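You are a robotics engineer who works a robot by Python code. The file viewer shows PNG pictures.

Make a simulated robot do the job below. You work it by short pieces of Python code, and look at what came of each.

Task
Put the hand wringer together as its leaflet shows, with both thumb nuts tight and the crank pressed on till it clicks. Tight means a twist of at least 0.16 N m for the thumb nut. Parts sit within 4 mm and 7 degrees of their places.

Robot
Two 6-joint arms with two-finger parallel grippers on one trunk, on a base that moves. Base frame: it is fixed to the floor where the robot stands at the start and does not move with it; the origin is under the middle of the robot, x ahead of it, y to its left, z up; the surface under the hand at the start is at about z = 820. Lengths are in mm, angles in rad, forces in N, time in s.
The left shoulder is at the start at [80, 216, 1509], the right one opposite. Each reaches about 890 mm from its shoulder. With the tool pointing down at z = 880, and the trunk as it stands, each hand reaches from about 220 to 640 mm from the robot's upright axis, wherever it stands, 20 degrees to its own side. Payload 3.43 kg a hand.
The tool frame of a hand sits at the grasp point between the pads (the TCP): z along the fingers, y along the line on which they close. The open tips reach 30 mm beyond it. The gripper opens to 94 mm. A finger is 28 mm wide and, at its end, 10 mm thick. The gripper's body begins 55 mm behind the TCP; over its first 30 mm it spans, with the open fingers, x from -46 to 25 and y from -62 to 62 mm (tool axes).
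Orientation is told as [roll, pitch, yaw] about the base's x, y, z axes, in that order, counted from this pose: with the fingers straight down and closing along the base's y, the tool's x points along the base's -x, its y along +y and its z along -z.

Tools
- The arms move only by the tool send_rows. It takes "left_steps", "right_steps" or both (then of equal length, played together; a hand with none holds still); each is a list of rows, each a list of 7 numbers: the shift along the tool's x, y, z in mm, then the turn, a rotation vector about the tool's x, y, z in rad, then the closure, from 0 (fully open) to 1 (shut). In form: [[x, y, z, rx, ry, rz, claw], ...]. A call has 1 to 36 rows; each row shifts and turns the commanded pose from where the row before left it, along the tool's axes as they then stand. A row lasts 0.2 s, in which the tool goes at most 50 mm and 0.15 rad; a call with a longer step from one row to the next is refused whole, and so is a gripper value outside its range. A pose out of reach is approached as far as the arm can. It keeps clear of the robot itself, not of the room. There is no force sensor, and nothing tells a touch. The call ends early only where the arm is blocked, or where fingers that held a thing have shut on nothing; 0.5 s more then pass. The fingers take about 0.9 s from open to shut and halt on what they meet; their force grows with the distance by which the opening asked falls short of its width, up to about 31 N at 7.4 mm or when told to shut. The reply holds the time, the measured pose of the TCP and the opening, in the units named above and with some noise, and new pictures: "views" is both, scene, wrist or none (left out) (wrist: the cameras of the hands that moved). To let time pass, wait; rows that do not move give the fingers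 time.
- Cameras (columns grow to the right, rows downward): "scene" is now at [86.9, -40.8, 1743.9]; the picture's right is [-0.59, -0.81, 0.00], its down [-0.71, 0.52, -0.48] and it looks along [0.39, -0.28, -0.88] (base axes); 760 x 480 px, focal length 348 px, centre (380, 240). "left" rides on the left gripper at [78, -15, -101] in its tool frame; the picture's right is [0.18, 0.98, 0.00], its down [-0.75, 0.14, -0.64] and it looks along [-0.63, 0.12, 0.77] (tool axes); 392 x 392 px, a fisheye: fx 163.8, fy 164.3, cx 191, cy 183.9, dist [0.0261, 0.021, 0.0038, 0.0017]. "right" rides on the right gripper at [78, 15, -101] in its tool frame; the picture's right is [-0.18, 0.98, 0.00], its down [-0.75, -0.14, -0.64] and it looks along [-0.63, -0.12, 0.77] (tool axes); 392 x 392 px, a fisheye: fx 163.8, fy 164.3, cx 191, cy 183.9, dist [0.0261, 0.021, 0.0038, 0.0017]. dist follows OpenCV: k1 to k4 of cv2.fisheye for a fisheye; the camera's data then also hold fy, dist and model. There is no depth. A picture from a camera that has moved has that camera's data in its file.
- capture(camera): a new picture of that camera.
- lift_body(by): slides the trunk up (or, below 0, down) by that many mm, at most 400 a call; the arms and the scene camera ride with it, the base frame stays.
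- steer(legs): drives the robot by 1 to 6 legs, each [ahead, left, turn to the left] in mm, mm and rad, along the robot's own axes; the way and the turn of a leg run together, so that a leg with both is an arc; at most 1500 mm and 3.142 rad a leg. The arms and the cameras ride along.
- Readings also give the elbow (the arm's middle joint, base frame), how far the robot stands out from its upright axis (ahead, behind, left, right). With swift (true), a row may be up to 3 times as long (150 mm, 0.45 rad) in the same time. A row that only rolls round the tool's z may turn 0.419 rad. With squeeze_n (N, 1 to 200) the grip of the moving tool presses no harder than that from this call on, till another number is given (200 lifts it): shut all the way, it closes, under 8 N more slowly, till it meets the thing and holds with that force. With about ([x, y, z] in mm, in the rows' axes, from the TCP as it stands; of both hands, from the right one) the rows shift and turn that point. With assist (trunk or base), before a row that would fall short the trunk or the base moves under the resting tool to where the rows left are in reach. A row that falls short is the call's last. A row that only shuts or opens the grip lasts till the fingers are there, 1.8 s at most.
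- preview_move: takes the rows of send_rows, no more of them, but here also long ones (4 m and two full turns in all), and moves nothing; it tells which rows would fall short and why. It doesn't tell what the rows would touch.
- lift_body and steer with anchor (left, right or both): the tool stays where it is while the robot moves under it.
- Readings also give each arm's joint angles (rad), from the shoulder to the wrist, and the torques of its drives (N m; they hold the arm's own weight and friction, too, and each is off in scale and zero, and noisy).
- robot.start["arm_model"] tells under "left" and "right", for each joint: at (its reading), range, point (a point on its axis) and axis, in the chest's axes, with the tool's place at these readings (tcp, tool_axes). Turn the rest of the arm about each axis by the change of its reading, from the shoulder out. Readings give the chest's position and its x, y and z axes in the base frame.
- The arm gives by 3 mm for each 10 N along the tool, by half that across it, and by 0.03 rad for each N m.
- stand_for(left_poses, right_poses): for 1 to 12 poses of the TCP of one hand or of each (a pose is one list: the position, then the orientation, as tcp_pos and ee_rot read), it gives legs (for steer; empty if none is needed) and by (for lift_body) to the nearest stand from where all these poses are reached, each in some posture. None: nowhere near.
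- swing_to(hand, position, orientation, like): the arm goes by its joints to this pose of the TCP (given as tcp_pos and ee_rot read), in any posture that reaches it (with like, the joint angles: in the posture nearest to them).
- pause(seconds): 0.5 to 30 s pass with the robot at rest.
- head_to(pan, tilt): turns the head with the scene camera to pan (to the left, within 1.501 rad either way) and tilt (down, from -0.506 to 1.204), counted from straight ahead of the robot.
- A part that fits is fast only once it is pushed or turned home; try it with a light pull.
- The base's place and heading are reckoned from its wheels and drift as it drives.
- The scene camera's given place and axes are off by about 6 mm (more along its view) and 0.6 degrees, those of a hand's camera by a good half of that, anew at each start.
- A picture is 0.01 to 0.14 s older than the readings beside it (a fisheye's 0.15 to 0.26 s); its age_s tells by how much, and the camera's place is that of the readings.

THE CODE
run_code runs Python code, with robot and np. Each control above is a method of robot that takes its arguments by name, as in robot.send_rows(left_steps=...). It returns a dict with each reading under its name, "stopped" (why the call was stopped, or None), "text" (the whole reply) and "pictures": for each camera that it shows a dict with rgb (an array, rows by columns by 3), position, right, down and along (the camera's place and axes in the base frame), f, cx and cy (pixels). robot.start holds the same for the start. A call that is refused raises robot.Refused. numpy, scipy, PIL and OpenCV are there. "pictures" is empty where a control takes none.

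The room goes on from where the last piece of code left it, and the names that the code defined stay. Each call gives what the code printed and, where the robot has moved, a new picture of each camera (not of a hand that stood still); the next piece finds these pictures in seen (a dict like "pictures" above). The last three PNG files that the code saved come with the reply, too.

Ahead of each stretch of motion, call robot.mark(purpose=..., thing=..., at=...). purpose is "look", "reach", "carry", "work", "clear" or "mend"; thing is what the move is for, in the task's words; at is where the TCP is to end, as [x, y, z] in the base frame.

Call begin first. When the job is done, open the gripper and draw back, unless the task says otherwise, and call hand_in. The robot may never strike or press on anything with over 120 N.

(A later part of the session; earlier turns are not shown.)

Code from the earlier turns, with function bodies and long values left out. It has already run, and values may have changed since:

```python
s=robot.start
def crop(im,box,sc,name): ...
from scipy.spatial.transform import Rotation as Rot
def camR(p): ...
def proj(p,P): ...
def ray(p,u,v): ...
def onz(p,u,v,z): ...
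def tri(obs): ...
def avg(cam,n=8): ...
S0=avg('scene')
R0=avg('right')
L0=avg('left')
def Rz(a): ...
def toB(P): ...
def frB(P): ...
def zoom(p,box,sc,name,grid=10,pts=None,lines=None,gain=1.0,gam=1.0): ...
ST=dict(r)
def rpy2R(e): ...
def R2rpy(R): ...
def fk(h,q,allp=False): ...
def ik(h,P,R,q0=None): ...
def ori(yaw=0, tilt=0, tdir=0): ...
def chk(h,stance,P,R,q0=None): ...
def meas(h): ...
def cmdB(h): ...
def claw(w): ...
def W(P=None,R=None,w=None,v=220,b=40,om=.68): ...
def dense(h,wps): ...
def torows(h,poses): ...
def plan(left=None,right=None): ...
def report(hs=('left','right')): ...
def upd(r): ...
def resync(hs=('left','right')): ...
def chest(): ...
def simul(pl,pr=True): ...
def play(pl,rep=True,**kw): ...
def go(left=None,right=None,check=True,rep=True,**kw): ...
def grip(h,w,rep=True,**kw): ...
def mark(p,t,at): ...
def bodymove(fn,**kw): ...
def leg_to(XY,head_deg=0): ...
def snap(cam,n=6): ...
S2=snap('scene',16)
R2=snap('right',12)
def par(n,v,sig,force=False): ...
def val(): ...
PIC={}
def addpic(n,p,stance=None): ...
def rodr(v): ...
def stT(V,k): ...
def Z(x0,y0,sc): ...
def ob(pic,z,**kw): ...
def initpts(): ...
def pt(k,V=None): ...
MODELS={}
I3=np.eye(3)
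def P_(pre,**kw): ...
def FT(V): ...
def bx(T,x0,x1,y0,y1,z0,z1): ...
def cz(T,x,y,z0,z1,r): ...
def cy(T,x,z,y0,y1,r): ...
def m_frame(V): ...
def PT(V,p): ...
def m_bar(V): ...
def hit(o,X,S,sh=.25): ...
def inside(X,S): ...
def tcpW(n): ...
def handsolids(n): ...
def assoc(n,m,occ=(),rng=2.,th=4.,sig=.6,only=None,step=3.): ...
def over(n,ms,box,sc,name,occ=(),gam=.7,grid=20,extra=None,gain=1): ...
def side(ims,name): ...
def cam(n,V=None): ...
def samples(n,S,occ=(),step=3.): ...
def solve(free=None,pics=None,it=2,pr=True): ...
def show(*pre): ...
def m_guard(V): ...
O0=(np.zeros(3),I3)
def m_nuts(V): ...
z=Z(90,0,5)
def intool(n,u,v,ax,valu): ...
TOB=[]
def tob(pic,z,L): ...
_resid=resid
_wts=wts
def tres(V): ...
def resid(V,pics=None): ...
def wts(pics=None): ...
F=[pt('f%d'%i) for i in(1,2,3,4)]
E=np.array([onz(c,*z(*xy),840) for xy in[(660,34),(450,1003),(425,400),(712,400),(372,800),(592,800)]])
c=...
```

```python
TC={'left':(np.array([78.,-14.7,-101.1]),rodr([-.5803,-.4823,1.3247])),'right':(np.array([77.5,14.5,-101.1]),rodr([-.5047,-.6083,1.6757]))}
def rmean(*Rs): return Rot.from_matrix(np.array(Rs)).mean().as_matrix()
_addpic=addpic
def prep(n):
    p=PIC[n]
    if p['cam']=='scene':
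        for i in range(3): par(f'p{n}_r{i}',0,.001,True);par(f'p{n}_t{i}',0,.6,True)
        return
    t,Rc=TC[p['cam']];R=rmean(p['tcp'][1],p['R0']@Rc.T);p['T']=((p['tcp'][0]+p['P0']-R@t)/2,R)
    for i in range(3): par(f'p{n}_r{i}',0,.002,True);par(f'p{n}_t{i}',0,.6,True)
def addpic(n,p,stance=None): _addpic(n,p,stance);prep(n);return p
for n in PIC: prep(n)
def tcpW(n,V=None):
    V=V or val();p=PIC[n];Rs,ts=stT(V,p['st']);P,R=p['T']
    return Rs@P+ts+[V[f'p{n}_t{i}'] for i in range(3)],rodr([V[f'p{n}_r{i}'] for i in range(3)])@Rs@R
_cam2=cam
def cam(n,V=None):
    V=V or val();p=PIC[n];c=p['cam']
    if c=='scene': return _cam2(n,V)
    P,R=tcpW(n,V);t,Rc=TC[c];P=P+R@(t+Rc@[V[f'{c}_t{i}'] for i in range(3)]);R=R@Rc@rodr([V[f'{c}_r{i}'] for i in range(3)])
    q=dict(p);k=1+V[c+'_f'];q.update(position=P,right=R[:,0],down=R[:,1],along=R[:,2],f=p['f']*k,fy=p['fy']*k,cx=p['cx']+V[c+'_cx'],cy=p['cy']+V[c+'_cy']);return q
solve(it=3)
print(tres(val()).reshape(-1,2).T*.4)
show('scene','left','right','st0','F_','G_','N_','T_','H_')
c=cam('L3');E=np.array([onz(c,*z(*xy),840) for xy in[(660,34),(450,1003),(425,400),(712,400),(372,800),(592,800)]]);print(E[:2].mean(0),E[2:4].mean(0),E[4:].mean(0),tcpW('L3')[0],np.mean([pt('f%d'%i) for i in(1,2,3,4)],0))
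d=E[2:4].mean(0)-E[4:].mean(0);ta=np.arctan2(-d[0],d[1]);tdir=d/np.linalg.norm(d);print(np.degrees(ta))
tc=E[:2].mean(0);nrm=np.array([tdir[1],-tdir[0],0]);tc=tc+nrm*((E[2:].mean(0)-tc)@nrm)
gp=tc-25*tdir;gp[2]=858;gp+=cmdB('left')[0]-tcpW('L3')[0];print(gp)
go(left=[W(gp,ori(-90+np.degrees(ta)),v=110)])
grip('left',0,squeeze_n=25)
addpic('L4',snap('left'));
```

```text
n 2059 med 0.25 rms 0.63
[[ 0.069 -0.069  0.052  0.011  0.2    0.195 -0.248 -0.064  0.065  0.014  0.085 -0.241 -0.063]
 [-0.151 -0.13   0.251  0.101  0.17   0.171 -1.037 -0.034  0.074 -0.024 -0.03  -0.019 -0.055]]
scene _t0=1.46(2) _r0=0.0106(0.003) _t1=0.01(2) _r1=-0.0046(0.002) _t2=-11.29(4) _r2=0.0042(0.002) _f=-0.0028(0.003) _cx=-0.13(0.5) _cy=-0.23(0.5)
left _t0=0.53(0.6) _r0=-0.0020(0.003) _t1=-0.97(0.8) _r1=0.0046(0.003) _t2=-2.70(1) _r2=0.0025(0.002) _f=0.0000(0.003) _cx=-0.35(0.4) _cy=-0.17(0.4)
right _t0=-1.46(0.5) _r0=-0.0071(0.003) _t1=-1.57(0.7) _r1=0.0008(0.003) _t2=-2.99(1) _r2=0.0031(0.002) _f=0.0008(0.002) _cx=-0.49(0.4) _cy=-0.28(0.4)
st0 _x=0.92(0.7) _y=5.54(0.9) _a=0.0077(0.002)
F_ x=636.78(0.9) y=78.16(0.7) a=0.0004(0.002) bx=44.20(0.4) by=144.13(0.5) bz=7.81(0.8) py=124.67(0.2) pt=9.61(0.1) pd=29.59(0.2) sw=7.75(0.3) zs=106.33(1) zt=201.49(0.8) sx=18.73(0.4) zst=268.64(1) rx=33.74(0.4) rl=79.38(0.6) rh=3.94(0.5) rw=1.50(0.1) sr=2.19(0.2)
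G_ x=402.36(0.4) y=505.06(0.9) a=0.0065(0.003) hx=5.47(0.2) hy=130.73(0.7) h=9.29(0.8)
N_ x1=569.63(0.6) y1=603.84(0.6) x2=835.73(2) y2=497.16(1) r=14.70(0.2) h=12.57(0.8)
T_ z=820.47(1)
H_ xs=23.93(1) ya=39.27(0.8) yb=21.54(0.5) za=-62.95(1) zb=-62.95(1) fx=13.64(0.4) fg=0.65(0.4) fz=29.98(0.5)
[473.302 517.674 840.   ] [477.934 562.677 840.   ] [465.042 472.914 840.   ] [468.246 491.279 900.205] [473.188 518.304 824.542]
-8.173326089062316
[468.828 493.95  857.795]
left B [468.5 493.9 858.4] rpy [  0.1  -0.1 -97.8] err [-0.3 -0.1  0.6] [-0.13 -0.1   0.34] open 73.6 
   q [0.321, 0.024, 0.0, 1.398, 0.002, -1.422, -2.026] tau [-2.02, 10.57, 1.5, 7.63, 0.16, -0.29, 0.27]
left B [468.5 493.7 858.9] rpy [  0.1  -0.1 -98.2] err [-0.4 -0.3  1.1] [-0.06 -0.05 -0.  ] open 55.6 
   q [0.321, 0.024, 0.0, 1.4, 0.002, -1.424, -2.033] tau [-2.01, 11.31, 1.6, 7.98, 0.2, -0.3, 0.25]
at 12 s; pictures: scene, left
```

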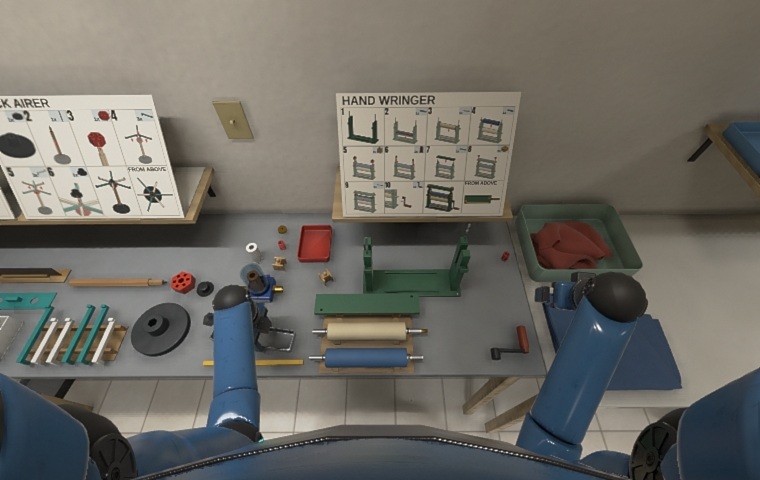

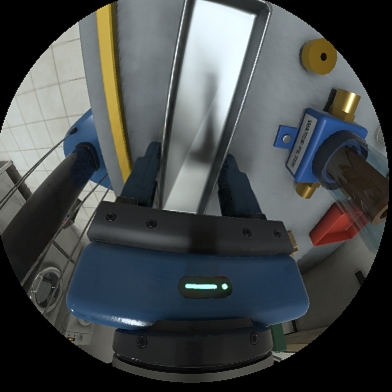

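```python
mark('carry','drip tray',[637,53,867])
go(left=[W([466,485,950],b=50,v=180),W([490,300,1030],ori(-93),b=90),W([548,53.5,1050],ori(-90))])
addpic('L5',snap('left'))
r=bodymove(robot.lift_body,by=-130)
addpic('L6',snap('left'));addpic('S4',snap('scene',12));addpic('R3',snap('right'));report()
side([over('L5',['frame','bar'],(150,0,340,220),4,None),over('L6',['frame','bar'],(170,0,392,220),4,None)],'a.png')
zoom(PIC['S4'],(325,20,560,185),6,'b.png',grid=0)
```

```text
left B [ 549.    53.8 1051. ] rpy [ -0.1  -0.3 -89.9] err [1.  0.3 1. ] [-0.29  0.06  0.08] open 55.3 
   q [-0.667, 0.531, 0.0, 1.288, 0.003, -1.815, -0.902] tau [-1.44, 21.52, 1.95, 8.03, 0.19, -0.27, 0.17]
chest [  51.8  169.1 1379.1] head -0.37
left B [549.2  51.8 921.9] rpy [ -0.1  -0.3 -89.9] err [0. 0. 0.] [0. 0. 0.] open 55.3 
   q [-0.667, 0.534, 0.0, 1.283, 0.003, -1.813, -0.902] tau [-2.12, 20.3, 1.78, 8.56, 0.25, -0.16, 0.18]
right B [ 451.1 -213.3  981.1] rpy [ -7.3 -25.8  -8.2] err [0. 0. 0.] [0. 0. 0.] open 93.7 
   q [0.489, -0.14, 0.0, 2.314, 0.028, -1.707, -0.309] tau [1.3, 5.35, 0.14, 3.91, -0.03, 0.63, -0.03]
at 18 s; pictures: scene, right, left, a.png, b.png
```

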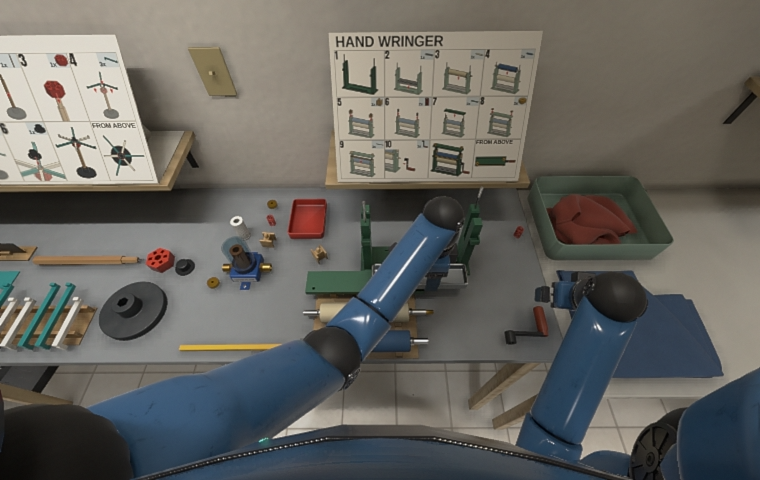

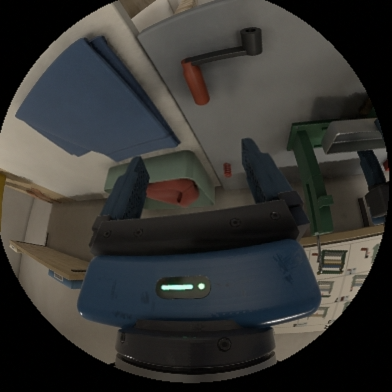

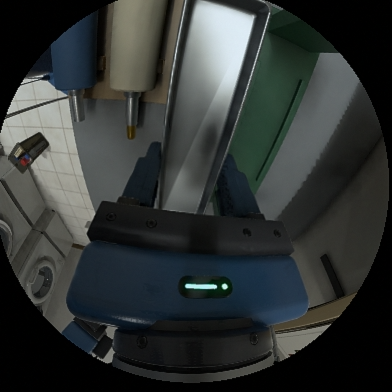

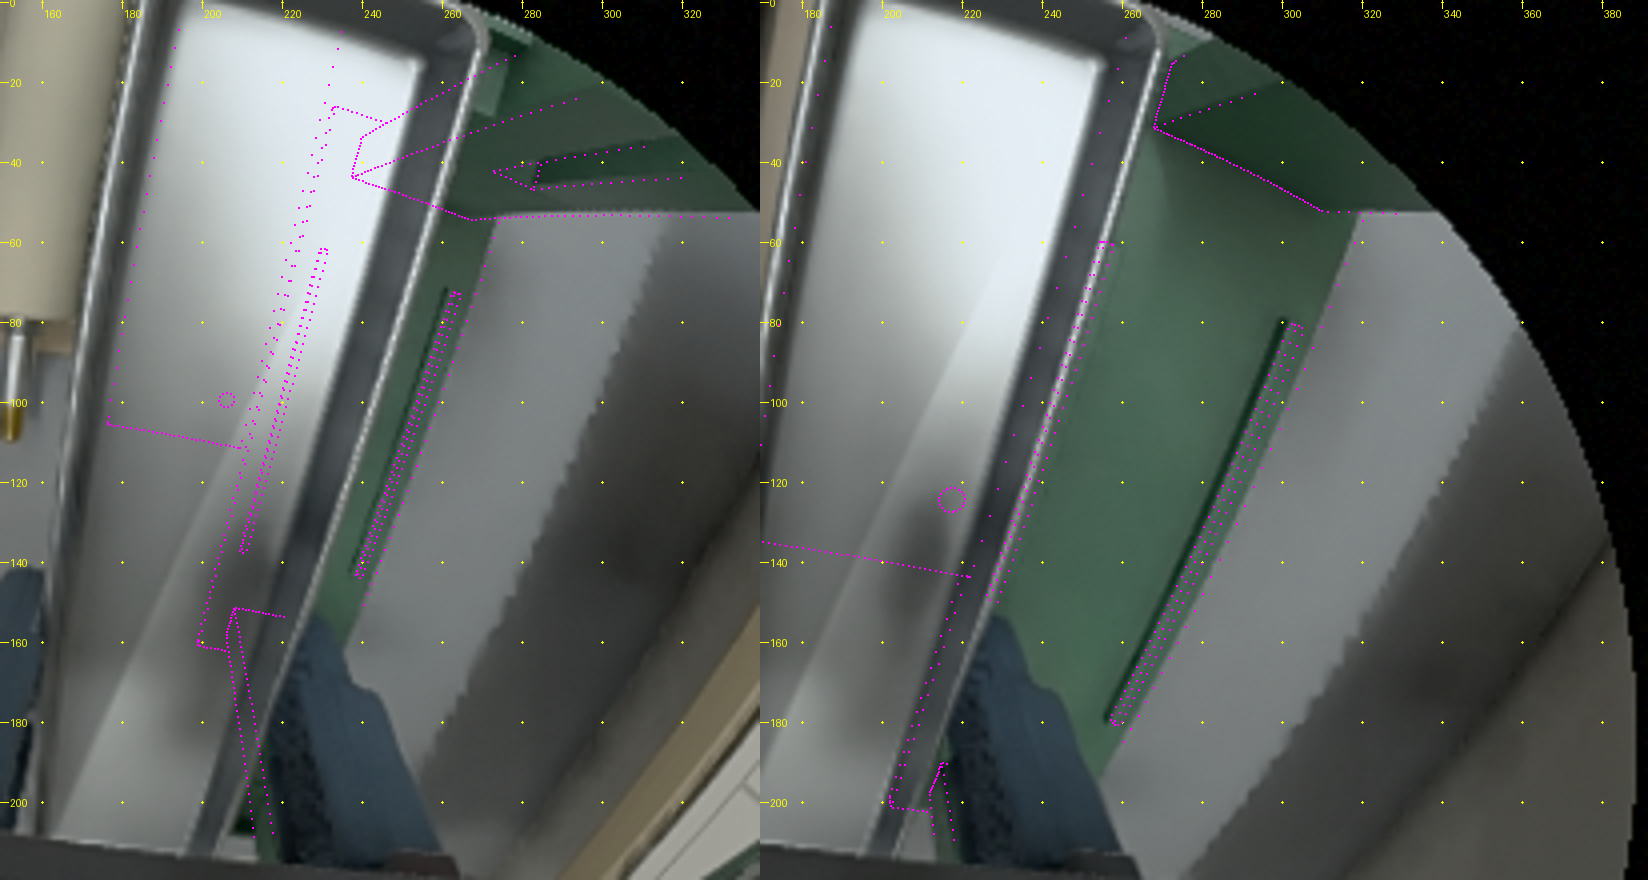

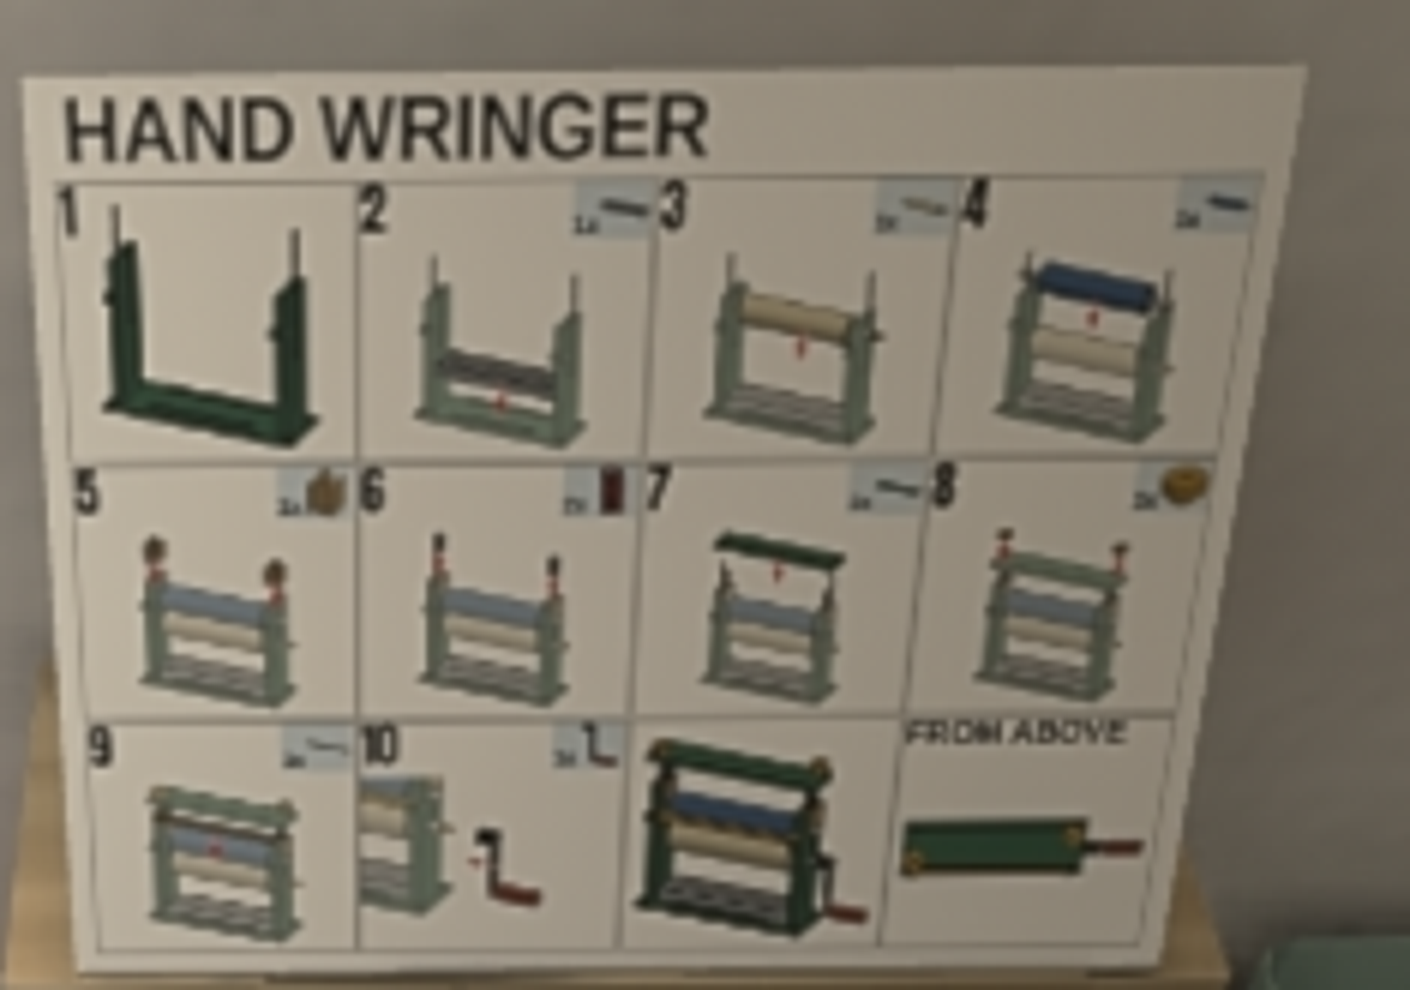

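```python
_hs=handsolids
def handsolids(n): return _hs(n)+PIC[n].get('occ',[])
def traybox(T): return bx(T,25-115,25+115,-29,29,15,38)
for n in['L5','L6']: PIC[n]['occ']=[traybox(tcpW(n))]
T6=tcpW('L6')
def armsol(h):
    c,Rc=chest();P,R,pts=fk(h,ST[h+'_joint angles'],True);pts=[Rc@q+c for q in pts];T=meas(h);S=[bx(T,-50,30,-72,72,-140,-50),bx(T,25,110,-35,35,-145,-85),bx(T,-16,16,-ST[h+'_opening']/2-22,ST[h+'_opening']/2+22,-55,32)]
    for a,b,rr in[(pts[1],pts[3],70),(pts[3],pts[5],58),(pts[5],T[0]-130*T[1][:,2],50)]:
        d=b-a;L=np.linalg.norm(d);S.append(('cyl',(a+b)/2,Rot.align_vectors([d/L],[[0,0,1]])[0].as_matrix(),np.array([rr,rr,L/2+35])))
    return S
PIC['R3']['occ']=[traybox(T6)]+armsol('left');PIC['S4']['occ']=[traybox(T6)]+armsol('left')
P_('F_',rx=(31,1.5),rw=(1.5,.3),rh=(4,1))
for rng in(2,1.5):
    for n in['S0','S2','R0','R1','R2','L5','L6','R3','S4']: assoc(n,'frame',['bar'],rng,th=3)
    assoc('S4','bar',['frame'],rng);assoc('S4','guard',[],rng);assoc('S4','nuts',[],rng);assoc('L4','nuts',[],rng);assoc('L4','guard',[],rng,th=8)
    solve()
show('left','right','F_','T_','N_')
T6=tcpW('L6');print(T6[0],cmdB('left')[0])
tm=[bx(T6,24.7-113.5,24.7+113.5,-27.5,27.5,17,38)]
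side([over('R3',['frame',tm],(280,100,392,260),6,None,gam=.55),zoom(PIC['L6'],(100,70,165,160),10,None)],'a.png')
I=zoom(PIC['R3'],(310,105,392,170),12,'b.png',gam=.55,pts=proj(cam('R3'),[T6[0]+T6[1]@[24.7-113.5,y,zz] for y in(-27.5,27.5) for zz in(17,38)]))
```

```text
n 2974 med 0.28 rms 0.84
n 2810 med 0.25 rms 0.65
left _t0=0.63(0.5) _r0=-0.0001(0.003) _t1=-0.64(0.7) _r1=0.0048(0.003) _t2=-2.53(1) _r2=0.0035(0.002) _f=0.0002(0.002) _cx=-0.31(0.4) _cy=-0.26(0.4)
right _t0=-1.50(0.5) _r0=-0.0066(0.003) _t1=-1.27(0.7) _r1=0.0009(0.003) _t2=-3.14(1) _r2=0.0028(0.002) _f=0.0010(0.002) _cx=-0.58(0.4) _cy=-0.20(0.4)
F_ x=636.12(0.6) y=78.31(0.5) a=-0.0001(0.002) bx=44.20(0.2) by=144.15(0.4) bz=7.80(0.6) py=124.61(0.2) pt=9.58(0.1) pd=29.59(0.2) sw=7.77(0.2) zs=106.57(0.8) zt=202.34(0.6) sx=18.78(0.3) zst=268.77(1) rx=32.06(0.5) rl=79.80(0.4) rh=3.23(0.8) rw=1.40(0.3) sr=1.98(0.1)
T_ z=820.36(1)
N_ x1=569.54(0.5) y1=603.63(0.6) x2=835.28(1) y2=496.78(0.9) r=14.61(0.1) h=13.34(0.5)
[549.148  51.807 921.374] [549.201  51.781 921.9  ]
at 18 s; pictures: a.png, b.png
```

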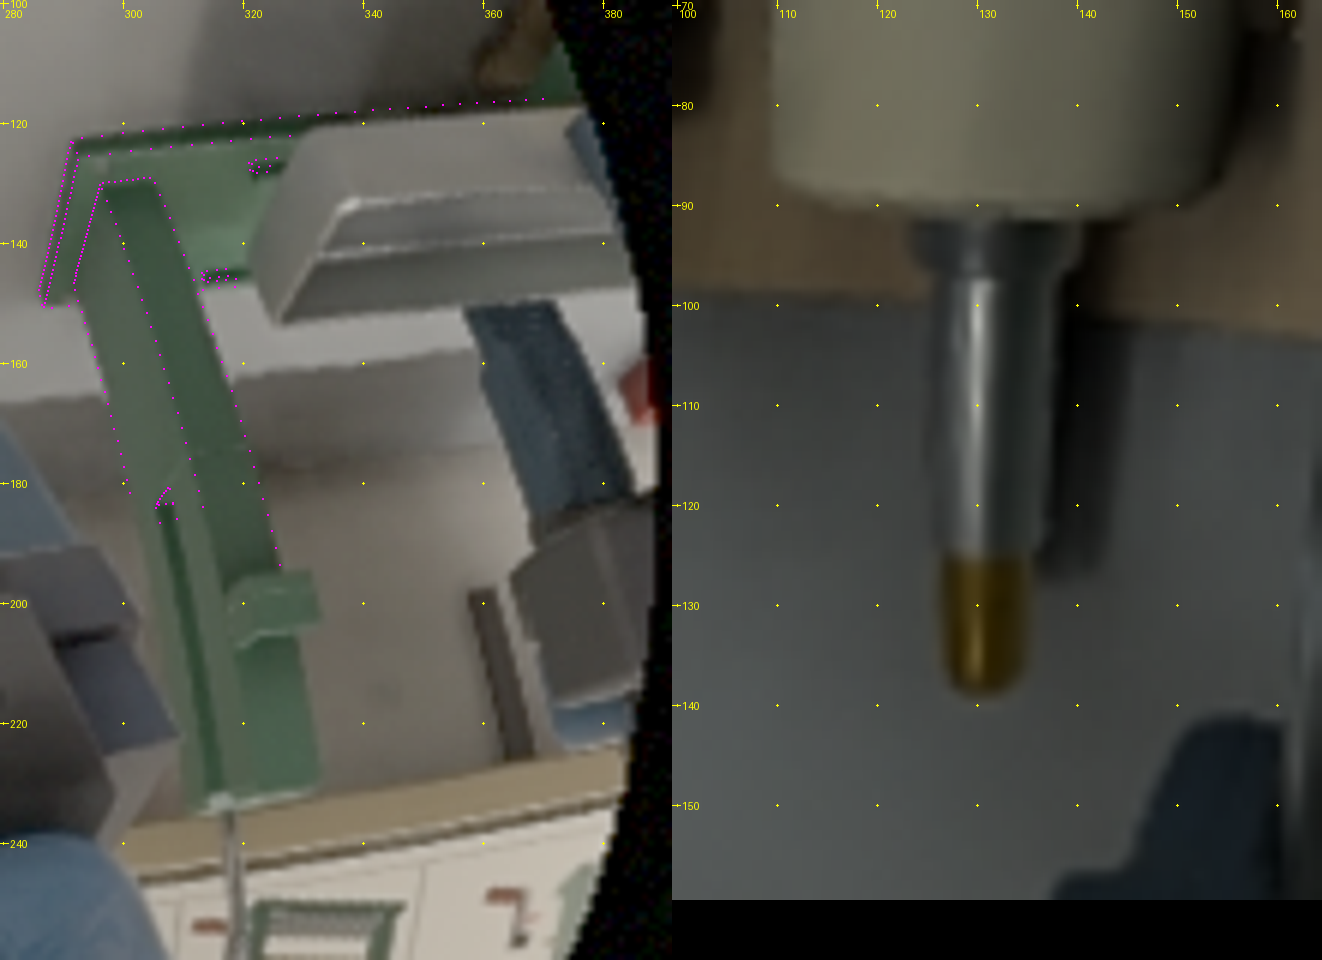

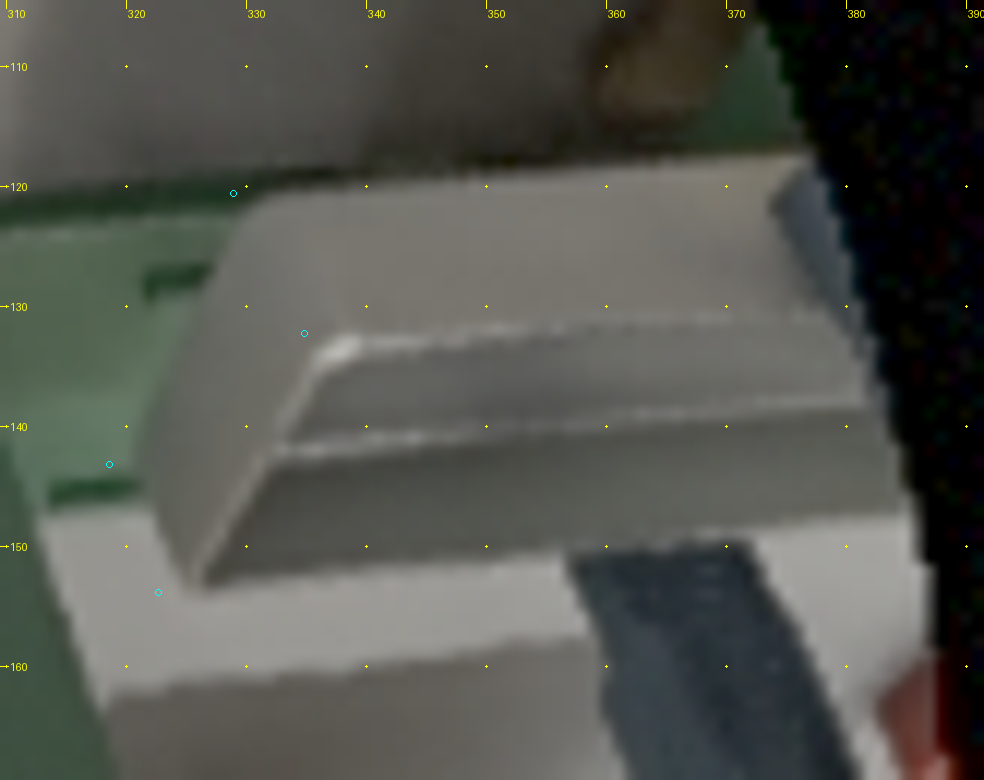

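```python
go(left=[W([580,53.1,921],ori(-90),v=120,b=10),W([636.1,53.1,912],v=90,b=14),W([636.1,53.1,866.3],v=70)])
addpic('L7',snap('left'));addpic('R4',snap('right'))
side([over('L7',['frame'],(130,0,320,220),4,None),zoom(PIC['R4'],(280,95,392,175),8,None,gam=.6)],'a.png')
```

```text
left B [635.6  54.  874.7] rpy [ -0.3   0.1 -90. ] err [-0.5  0.9  8.4] [ 0.11  0.34 -0.04] open 55.3 
   q [-0.576, 0.874, 0.0, 0.504, 0.002, -1.389, -0.995] tau [-2.45, 16.21, 0.93, 4.33, 0.46, 0.37, 0.12]
at 20 s; pictures: scene, left, a.png
```

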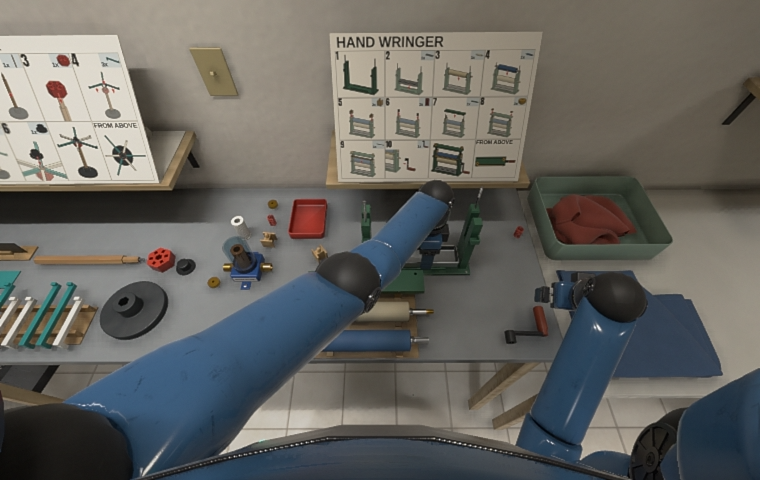

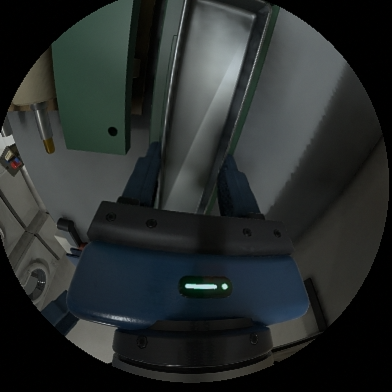

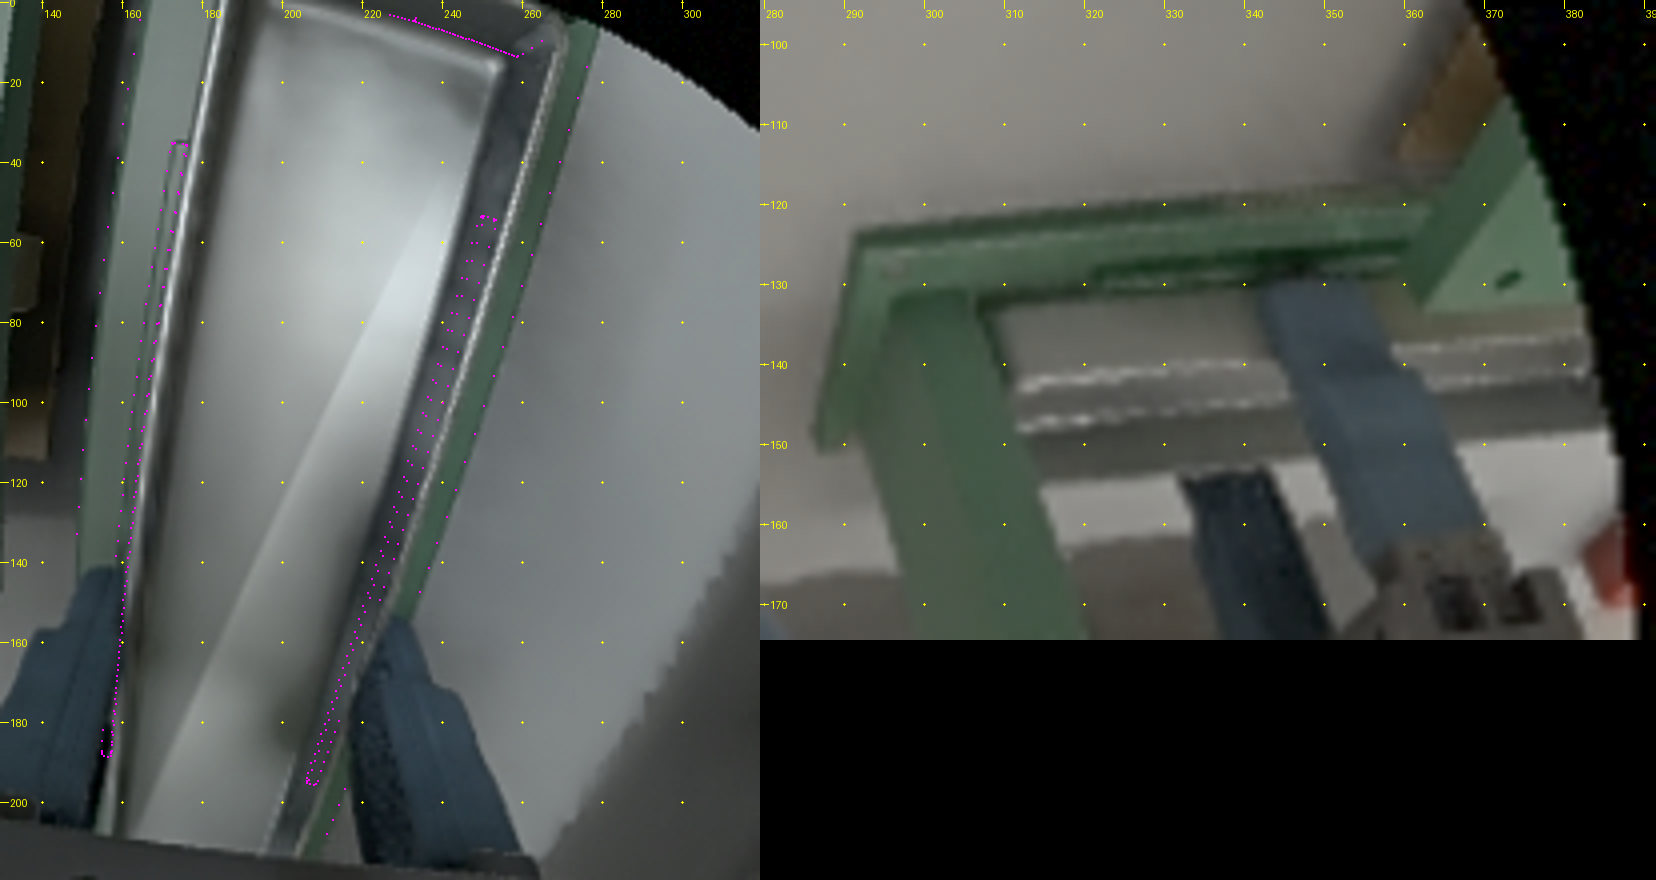

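```python
print(ST['text'])
T7=tcpW('L7');print(T7[0])
fing=lambda T,w:[bx(T,-14,14,s_*w/2,s_*(w/2+10),5,30) for s_ in(1,-1)]
tm=[bx(T7,25-112,25+112,-27.5,27.5,17,38)]+fing(T7,56)
PIC['R4']['rgb']=avg('right',16)['rgb']
over('R4',['frame',tm],(284,112,384,162),14,'a.png',gam=.6,grid=10)
zoom(PIC['R4'],(284,112,384,162),14,'b.png',gam=.6)
over('R3',['frame'],(284,112,384,162),14,'c.png',gam=.6,grid=10)
```

```text
clock: 19.7
left_tcp_pos: [470.7, -430.5, 874.7]
left_ee_rot: [-0.006, 0.002, -2.397]
left_opening: 55.3
left_joint angles: [-0.576, 0.874, 0.0, 0.504, 0.002, -1.389, -0.995]
left_joint torques: [-2.45, 16.21, 0.93, 4.33, 0.46, 0.37, 0.12]
left_elbow: [422.6, -131.6, 1172.1]
right_tcp_pos: [148.8, -473.7, 981.3]
right_ee_rot: [-0.131, -0.452, -0.969]
right_opening: 93.7
right_joint angles: [0.489, -0.141, 0.0, 2.313, 0.028, -1.703, -0.309]
right_joint torques: [1.22, 5.63, 0.09, 3.93, -0.03, 0.64, -0.01]
right_elbow: [52.6, -110.9, 1013.6]
left joints allow a turn about the tool's z of: [1.92, -3.84]
trunk travel left (down, up): [-710.0, 130.0]
robot x, y, heading: [156.4, 75.8, -0.832]
stands out: [640.0, 411.0, 358.0, 443.0]
chest position: [156.6, 78.8, 1379.0]
chest axes: [[0.677, -0.7359, 0.0021], [0.7359, 0.677, -0.0007], [-0.0009, 0.0021, 1.0]]
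head pan, tilt: [0.002, 0.979]
[635.288  54.127 875.402]
at 20 s; pictures: a.png, b.png, c.png
```

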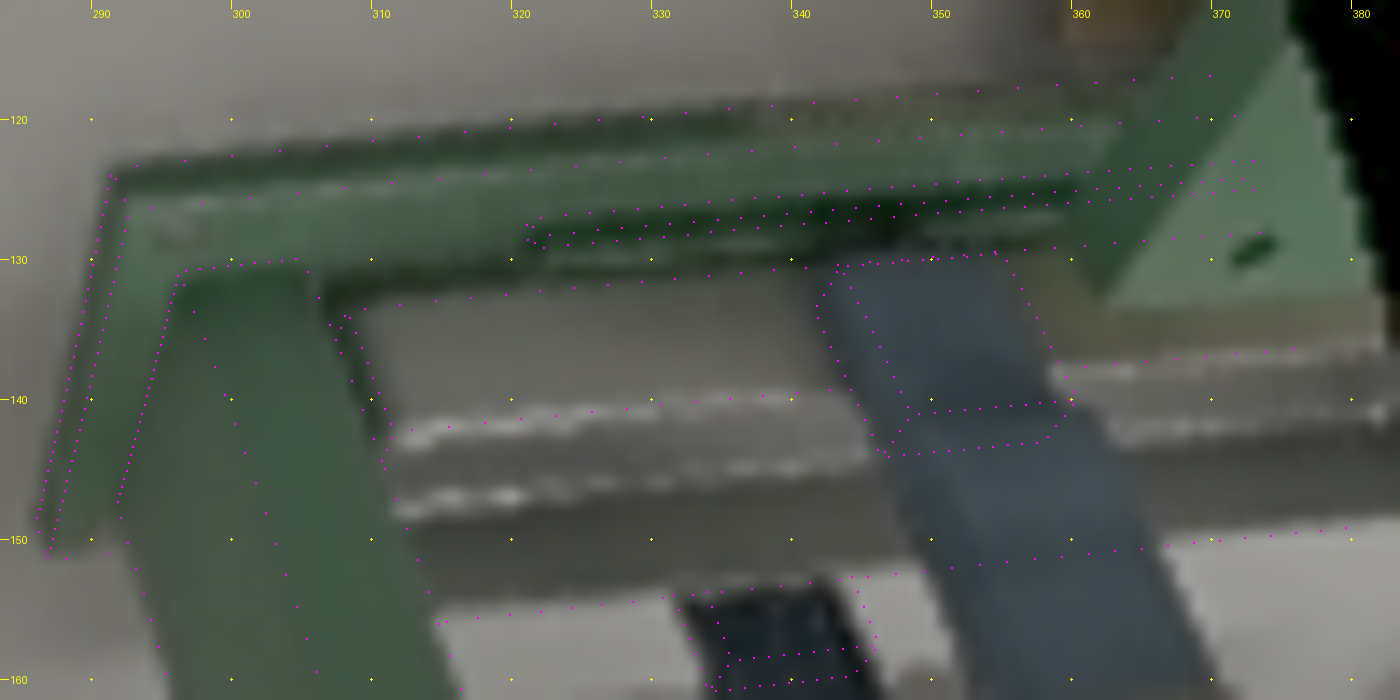

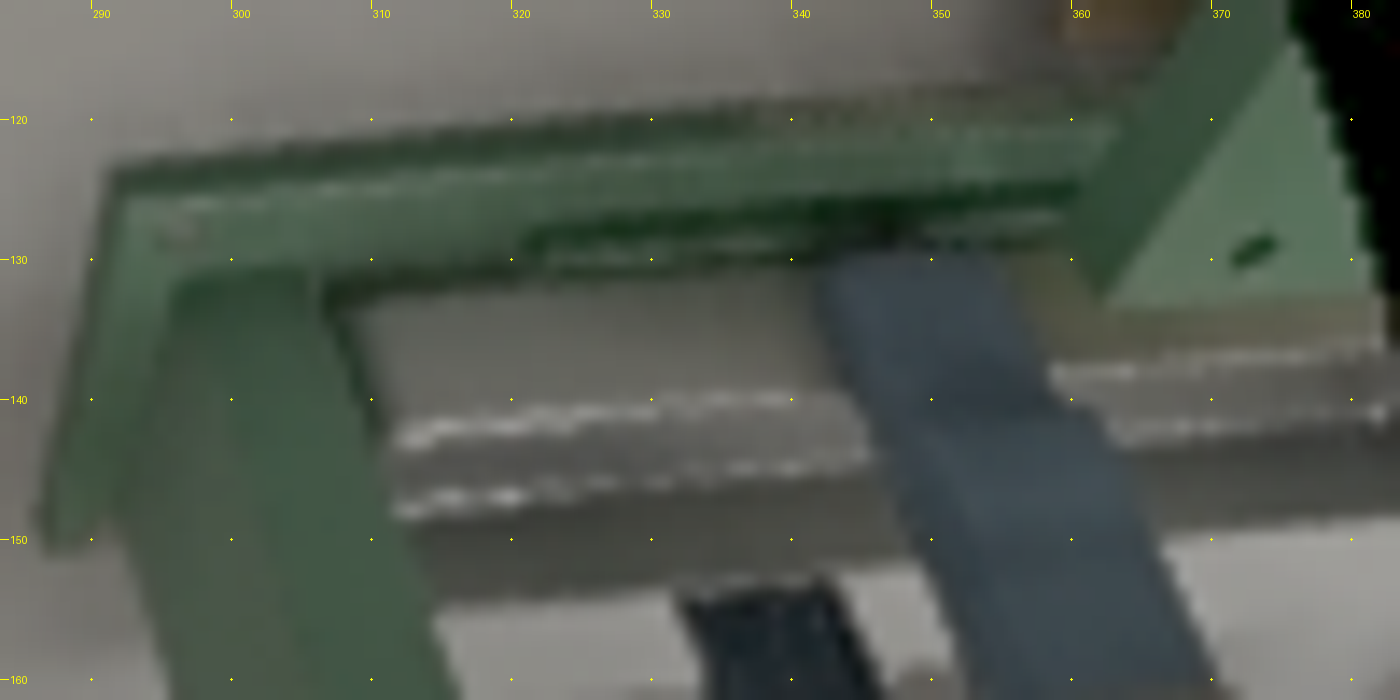

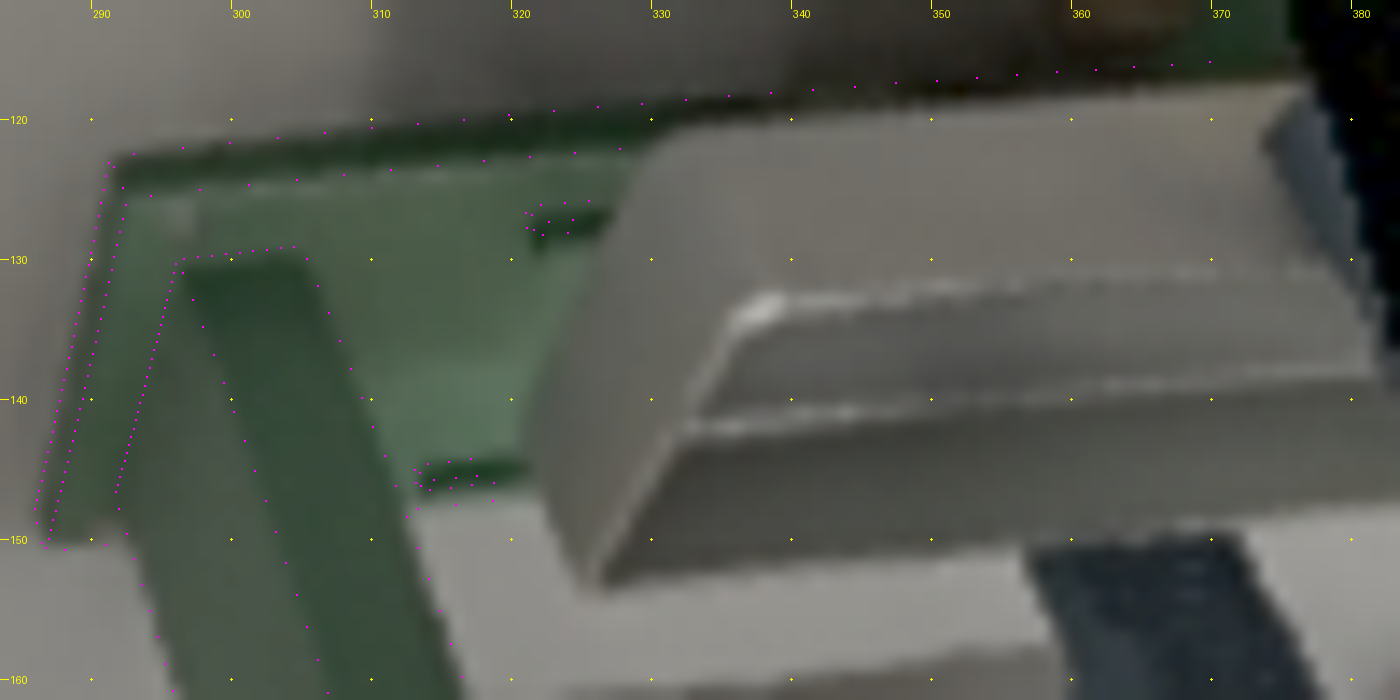

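```python
P_('F_',rx=(30.5,1),rw=(1.5,.3),rh=(7.5,1.5))
PIC['L7']['occ']=[traybox(T7)]
for rng in(1.5,1.2):
    for n in['S0','S2','R0','R1','R2','L5','L6','R3','S4','L7']: assoc(n,'frame',['bar'],rng,th=3)
    assoc('L7','bar',[],rng)
    solve()
show('left','right','F_','T_','B_')
T7=tcpW('L7');print(T7[0],np.degrees(R2rpy(T7[1])))
z=Z(130,0,4)
for xy in[(212,150),(510,220),(150,480),(420,510)]: print(intool('L7',*z(*xy),2,17),onz(cam('L7'),*z(*xy),T7[0][2]-17))
```

```text
n 3113 med 0.24 rms 0.63
n 3063 med 0.28 rms 0.6
left _t0=0.58(0.4) _r0=0.0005(0.002) _t1=-0.60(0.6) _r1=0.0045(0.002) _t2=-2.48(1) _r2=0.0031(0.001) _f=0.0003(0.002) _cx=-0.41(0.4) _cy=-0.29(0.4)
right _t0=-1.49(0.5) _r0=-0.0072(0.003) _t1=-1.33(0.7) _r1=0.0006(0.003) _t2=-3.12(1) _r2=0.0025(0.002) _f=0.0008(0.002) _cx=-0.60(0.4) _cy=-0.19(0.4)
F_ x=636.20(0.5) y=78.29(0.5) a=0.0004(0.002) bx=44.32(0.2) by=144.18(0.4) bz=7.86(0.5) py=124.60(0.2) pt=9.59(0.1) pd=29.59(0.1) sw=7.77(0.2) zs=106.56(0.8) zt=202.33(0.6) sx=18.81(0.3) zst=268.63(1) rx=30.55(0.2) rl=79.24(0.5) rh=5.61(0.4) rw=1.33(0.1) sr=1.98(0.1)
T_ z=820.36(1)
B_ x=551.53(0.4) y=208.05(0.6) z=868.55(1) a=0.0028(0.002) hx=29.10(0.1) hy=144.52(0.3) t=13.08(0.6) hr=3.45(0.2)
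[634.927  54.13  875.34 ] [ -0.359   0.172 -90.024]
[ 99.064 -22.681  17.   ] [612.149 153.325 858.34 ]
[100.313  27.524  17.   ] [662.43  154.504 858.34 ]
[ 39.806 -24.267  17.   ] [610.546  93.905 858.34 ]
[44.026 27.504 17.   ] [662.328  98.207 858.34 ]
at 20 s; pictures: none, as the robot has not moved
```

```python
mark('carry','drip tray',[637.4,53,867])
go(left=[W([636.3,53.1,876],v=50,b=0),W([637.6,53.1,876],v=10,b=0),W([637.6,53.1,866.5],v=30)])
addpic('R5',snap('right'))
zoom(PIC['R5'],(284,112,384,162),10,'b.png',gam=.6)
```

```text
left B [637.8  54.7 868.3] rpy [  0.2   0.2 -90. ] err [0.2 1.6 1.8] [ 0.23 -0.23  0.02] open 55.2 
   q [-0.576, 0.871, 0.0, 0.494, -0.005, -1.365, -0.99] tau [-2.61, 22.68, 1.02, 6.48, 0.23, 0.23, 0.15]
at 21 s; pictures: scene, left, b.png
```

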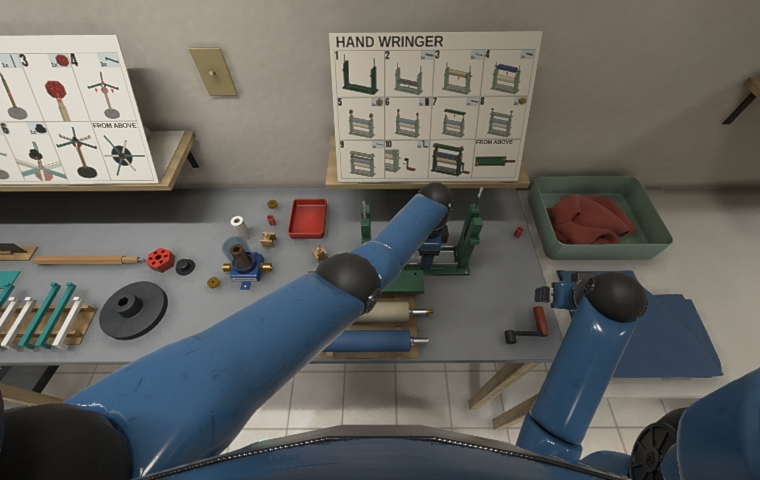

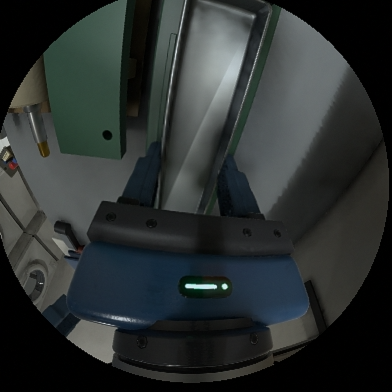

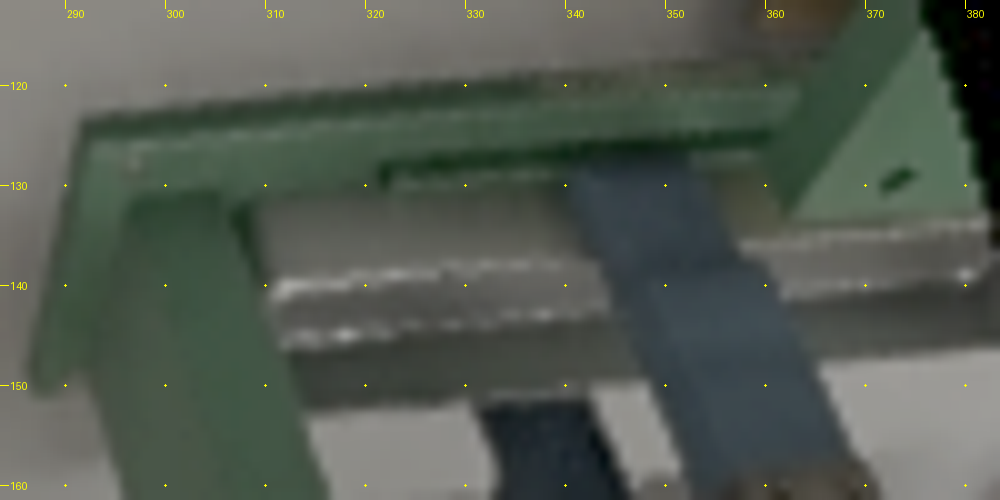

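```python
addpic('L8',snap('left'));PIC['L8']['occ']=[traybox(tcpW('L8'))]
P_('C_',x=(478,3),y=(207.5,3),z=(853,3),a=(0.003,.01),rx=(0,0))
P_('U_',x=(408,3),y=(207.5,3),z=(853,3),a=(0.003,.01),rx=(0,0))
P_('Ro_',r=(24,1.5),hl=(106,2),cr=(8.5,1),cl=(113.5,1.5),sr=(6,1),sl=(147,2),tr=(5,1),tl=(165,3))
def roller(V,T,tip):
    g=lambda k:V['Ro_'+k];S=[cy(T,0,0,-g('hl'),g('hl'),g('r')),cy(T,0,0,-g('cl'),g('cl'),g('cr')),cy(T,0,0,g('cl'),g('sl'),g('sr')),cy(T,0,0,-g('sl'),-g('cl'),g('sr'))]
    return S+([cy(T,0,0,-g('tl'),-g('sl'),g('tr'))] if tip else [])
MODELS['cream']=lambda V:roller(V,PT(V,'C_'),True);MODELS['blue']=lambda V:roller(V,PT(V,'U_'),False)
for rng in(2,1.3):
    for n in['S2','R0','R1','L0','L2','L5','L6','L7','S4']:
        assoc(n,'cream',['bar','blue'],rng,th=6);assoc(n,'blue',['bar','cream'],rng,th=6)
    solve(free=['C_','U_','Ro_'])
show('C_','U_','Ro_')
side([over('L6',['cream','blue'],(50,30,170,150),6,None),over('R0',['cream','blue'],(155,0,275,120),6,None)],'a.png')
for tz in(1420,1460,1490):
  for tl in(0,8,14):
    print(tz,tl,[(chk('left',(51.7,168.7,tz,-.37),P,ori(-90,tl))[1],chk('left',(51.7,168.7,tz,-.37),P,ori(-90,tl))[0][[3,5]].tolist()) for P in[(478,208,873),(408,208,873),(580,78,1120),(620,78,1126),(636,78,953)]])
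```

```text
n 4054 med 0.32 rms 0.98
n 4070 med 0.31 rms 0.66
C_ x=478.27(0.1) y=207.93(0.2) z=847.95(0.3) a=0.0008(0.001)
U_ x=407.67(0.2) y=208.13(0.2) z=851.23(0.4) a=-0.0001(0.002)
Ro_ r=22.77(0.09) hl=104.79(0.2) cr=8.58(0.4) cl=113.53(0.3) sr=6.04(0.1) sl=145.89(0.3) tr=4.87(0.3) tl=163.64(0.5)
1420 0 [(np.float64(0.0), [1.65, -1.74]), (np.float64(0.0), [1.84, -1.76]), (np.float64(50.9), [1.38, -2.01]), (np.float64(31.1), [1.22, -2.01]), (np.float64(0.0), [0.9, -1.63])]
1420 8 [(np.float64(0.0), [1.72, -1.62]), (np.float64(0.0), [1.89, -1.63]), (np.float64(32.6), [1.55, -2.01]), (np.float64(15.7), [1.42, -2.01]), (np.float64(0.0), [1.07, -1.59])]
1420 14 [(np.float64(0.0), [1.77, -1.52]), (np.float64(0.0), [1.93, -1.54]), (np.float64(16.5), [1.65, -2.01]), (np.float64(1.0), [1.53, -2.01]), (np.float64(0.0), [1.16, -1.53])]
1460 0 [(np.float64(0.0), [1.52, -1.61]), (np.float64(0.0), [1.71, -1.63]), (np.float64(25.9), [1.39, -2.01]), (np.float64(7.7), [1.26, -2.01]), (np.float64(0.0), [0.73, -1.49])]
1460 8 [(np.float64(0.0), [1.6, -1.49]), (np.float64(0.0), [1.77, -1.51]), (np.float64(7.5), [1.55, -2.01]), (np.float64(0.0), [1.41, -1.98]), (np.float64(0.0), [0.93, -1.46])]
1460 14 [(np.float64(0.0), [1.64, -1.4]), (np.float64(0.0), [1.8, -1.41]), (np.float64(0.0), [1.63, -1.97]), (np.float64(0.0), [1.49, -1.92]), (np.float64(0.0), [1.03, -1.41])]
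1490 0 [(np.float64(0.0), [1.41, -1.51]), (np.float64(0.0), [1.61, -1.54]), (np.float64(6.3), [1.4, -2.01]), (np.float64(0.0), [1.24, -1.96]), (np.float64(0.0), [0.52, -1.34])]
1490 8 [(np.float64(0.0), [1.49, -1.4]), (np.float64(0.0), [1.67, -1.42]), (np.float64(0.0), [1.52, -1.96]), (np.float64(0.0), [1.37, -1.9]), (np.float64(0.0), [0.79, -1.34])]
1490 14 [(np.float64(0.0), [1.53, -1.3]), (np.float64(0.0), [1.69, -1.32]), (np.float64(0.0), [1.59, -1.9]), (np.float64(0.0), [1.45, -1.84]), (np.float64(0.0), [0.91, -1.3])]
at 21 s; pictures: a.png
```

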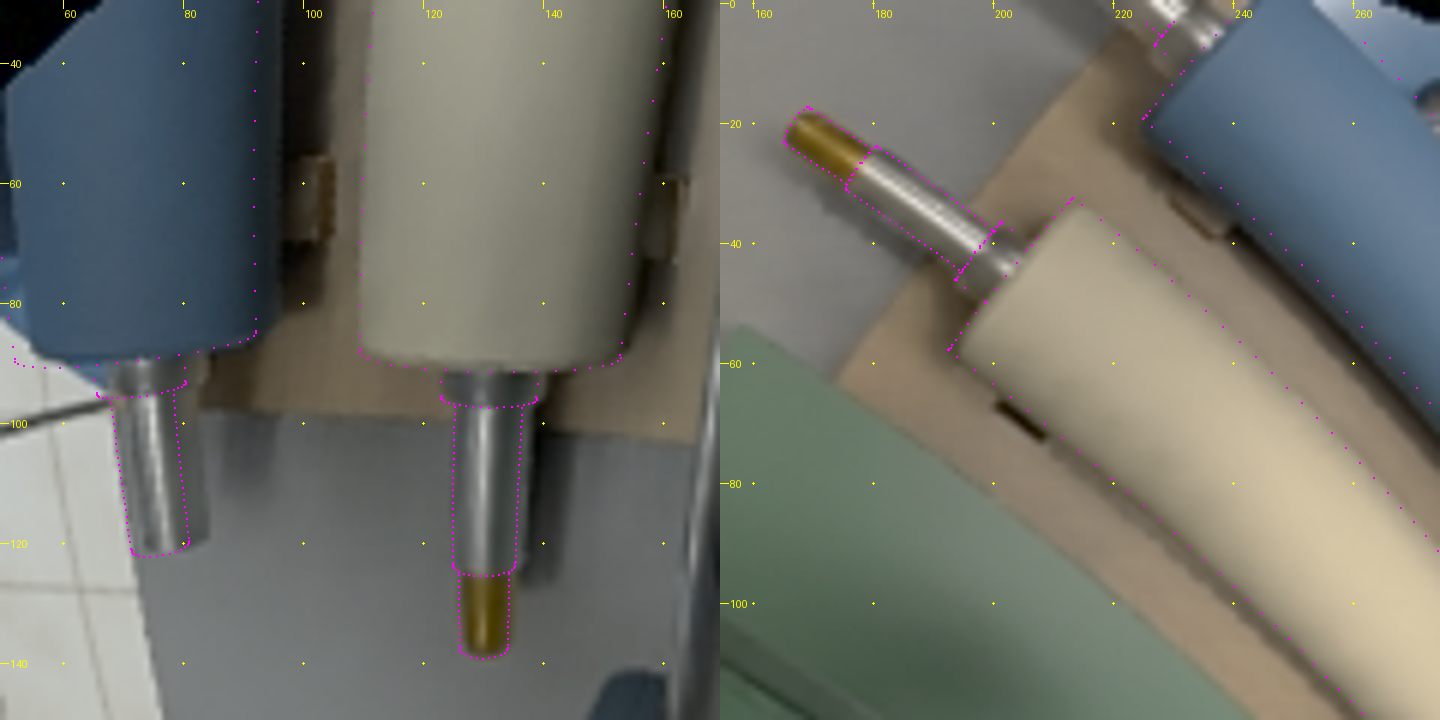

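```python
mark('clear','drip tray',[637,53,958])
grip('left',66,rep=False)
bodymove(robot.lift_body,by=92)
addpic('L9',snap('left'))
RRo=ori(-90,10)
mark('reach','lower (cream) roller',[475,208,870])
go(left=[W([505,60,955],ori(-90,6),w=60,b=50),W(np.array([478.7,207.9,850])-70*RRo[:,2],RRo,w=56)])
addpic('L10',snap('left'));addpic('S5',snap('scene'));addpic('R6',snap('right'))
PIC['S5']['occ']=PIC['R6']['occ']=armsol('left')
side([over('L9',['frame'],(130,0,290,220),4,None),over('L10',['cream','blue','bar'],(60,0,340,220),4,None)],'a.png')
```

```text
chest [  52.3  167.7 1470.3] head -0.37
left B [468.5 211.  922.4] rpy [  9.9   0.2 -90.3] err [2.  3.1 3.5] [ 0.23  0.14 -0.32] open 56.6 
   q [-0.522, -0.023, 0.0, 1.763, -0.089, -1.592, -1.063] tau [-2.49, 10.91, 1.51, 7.71, 0.06, -0.14, 0.23]
at 26 s; pictures: scene, right, left, a.png
```

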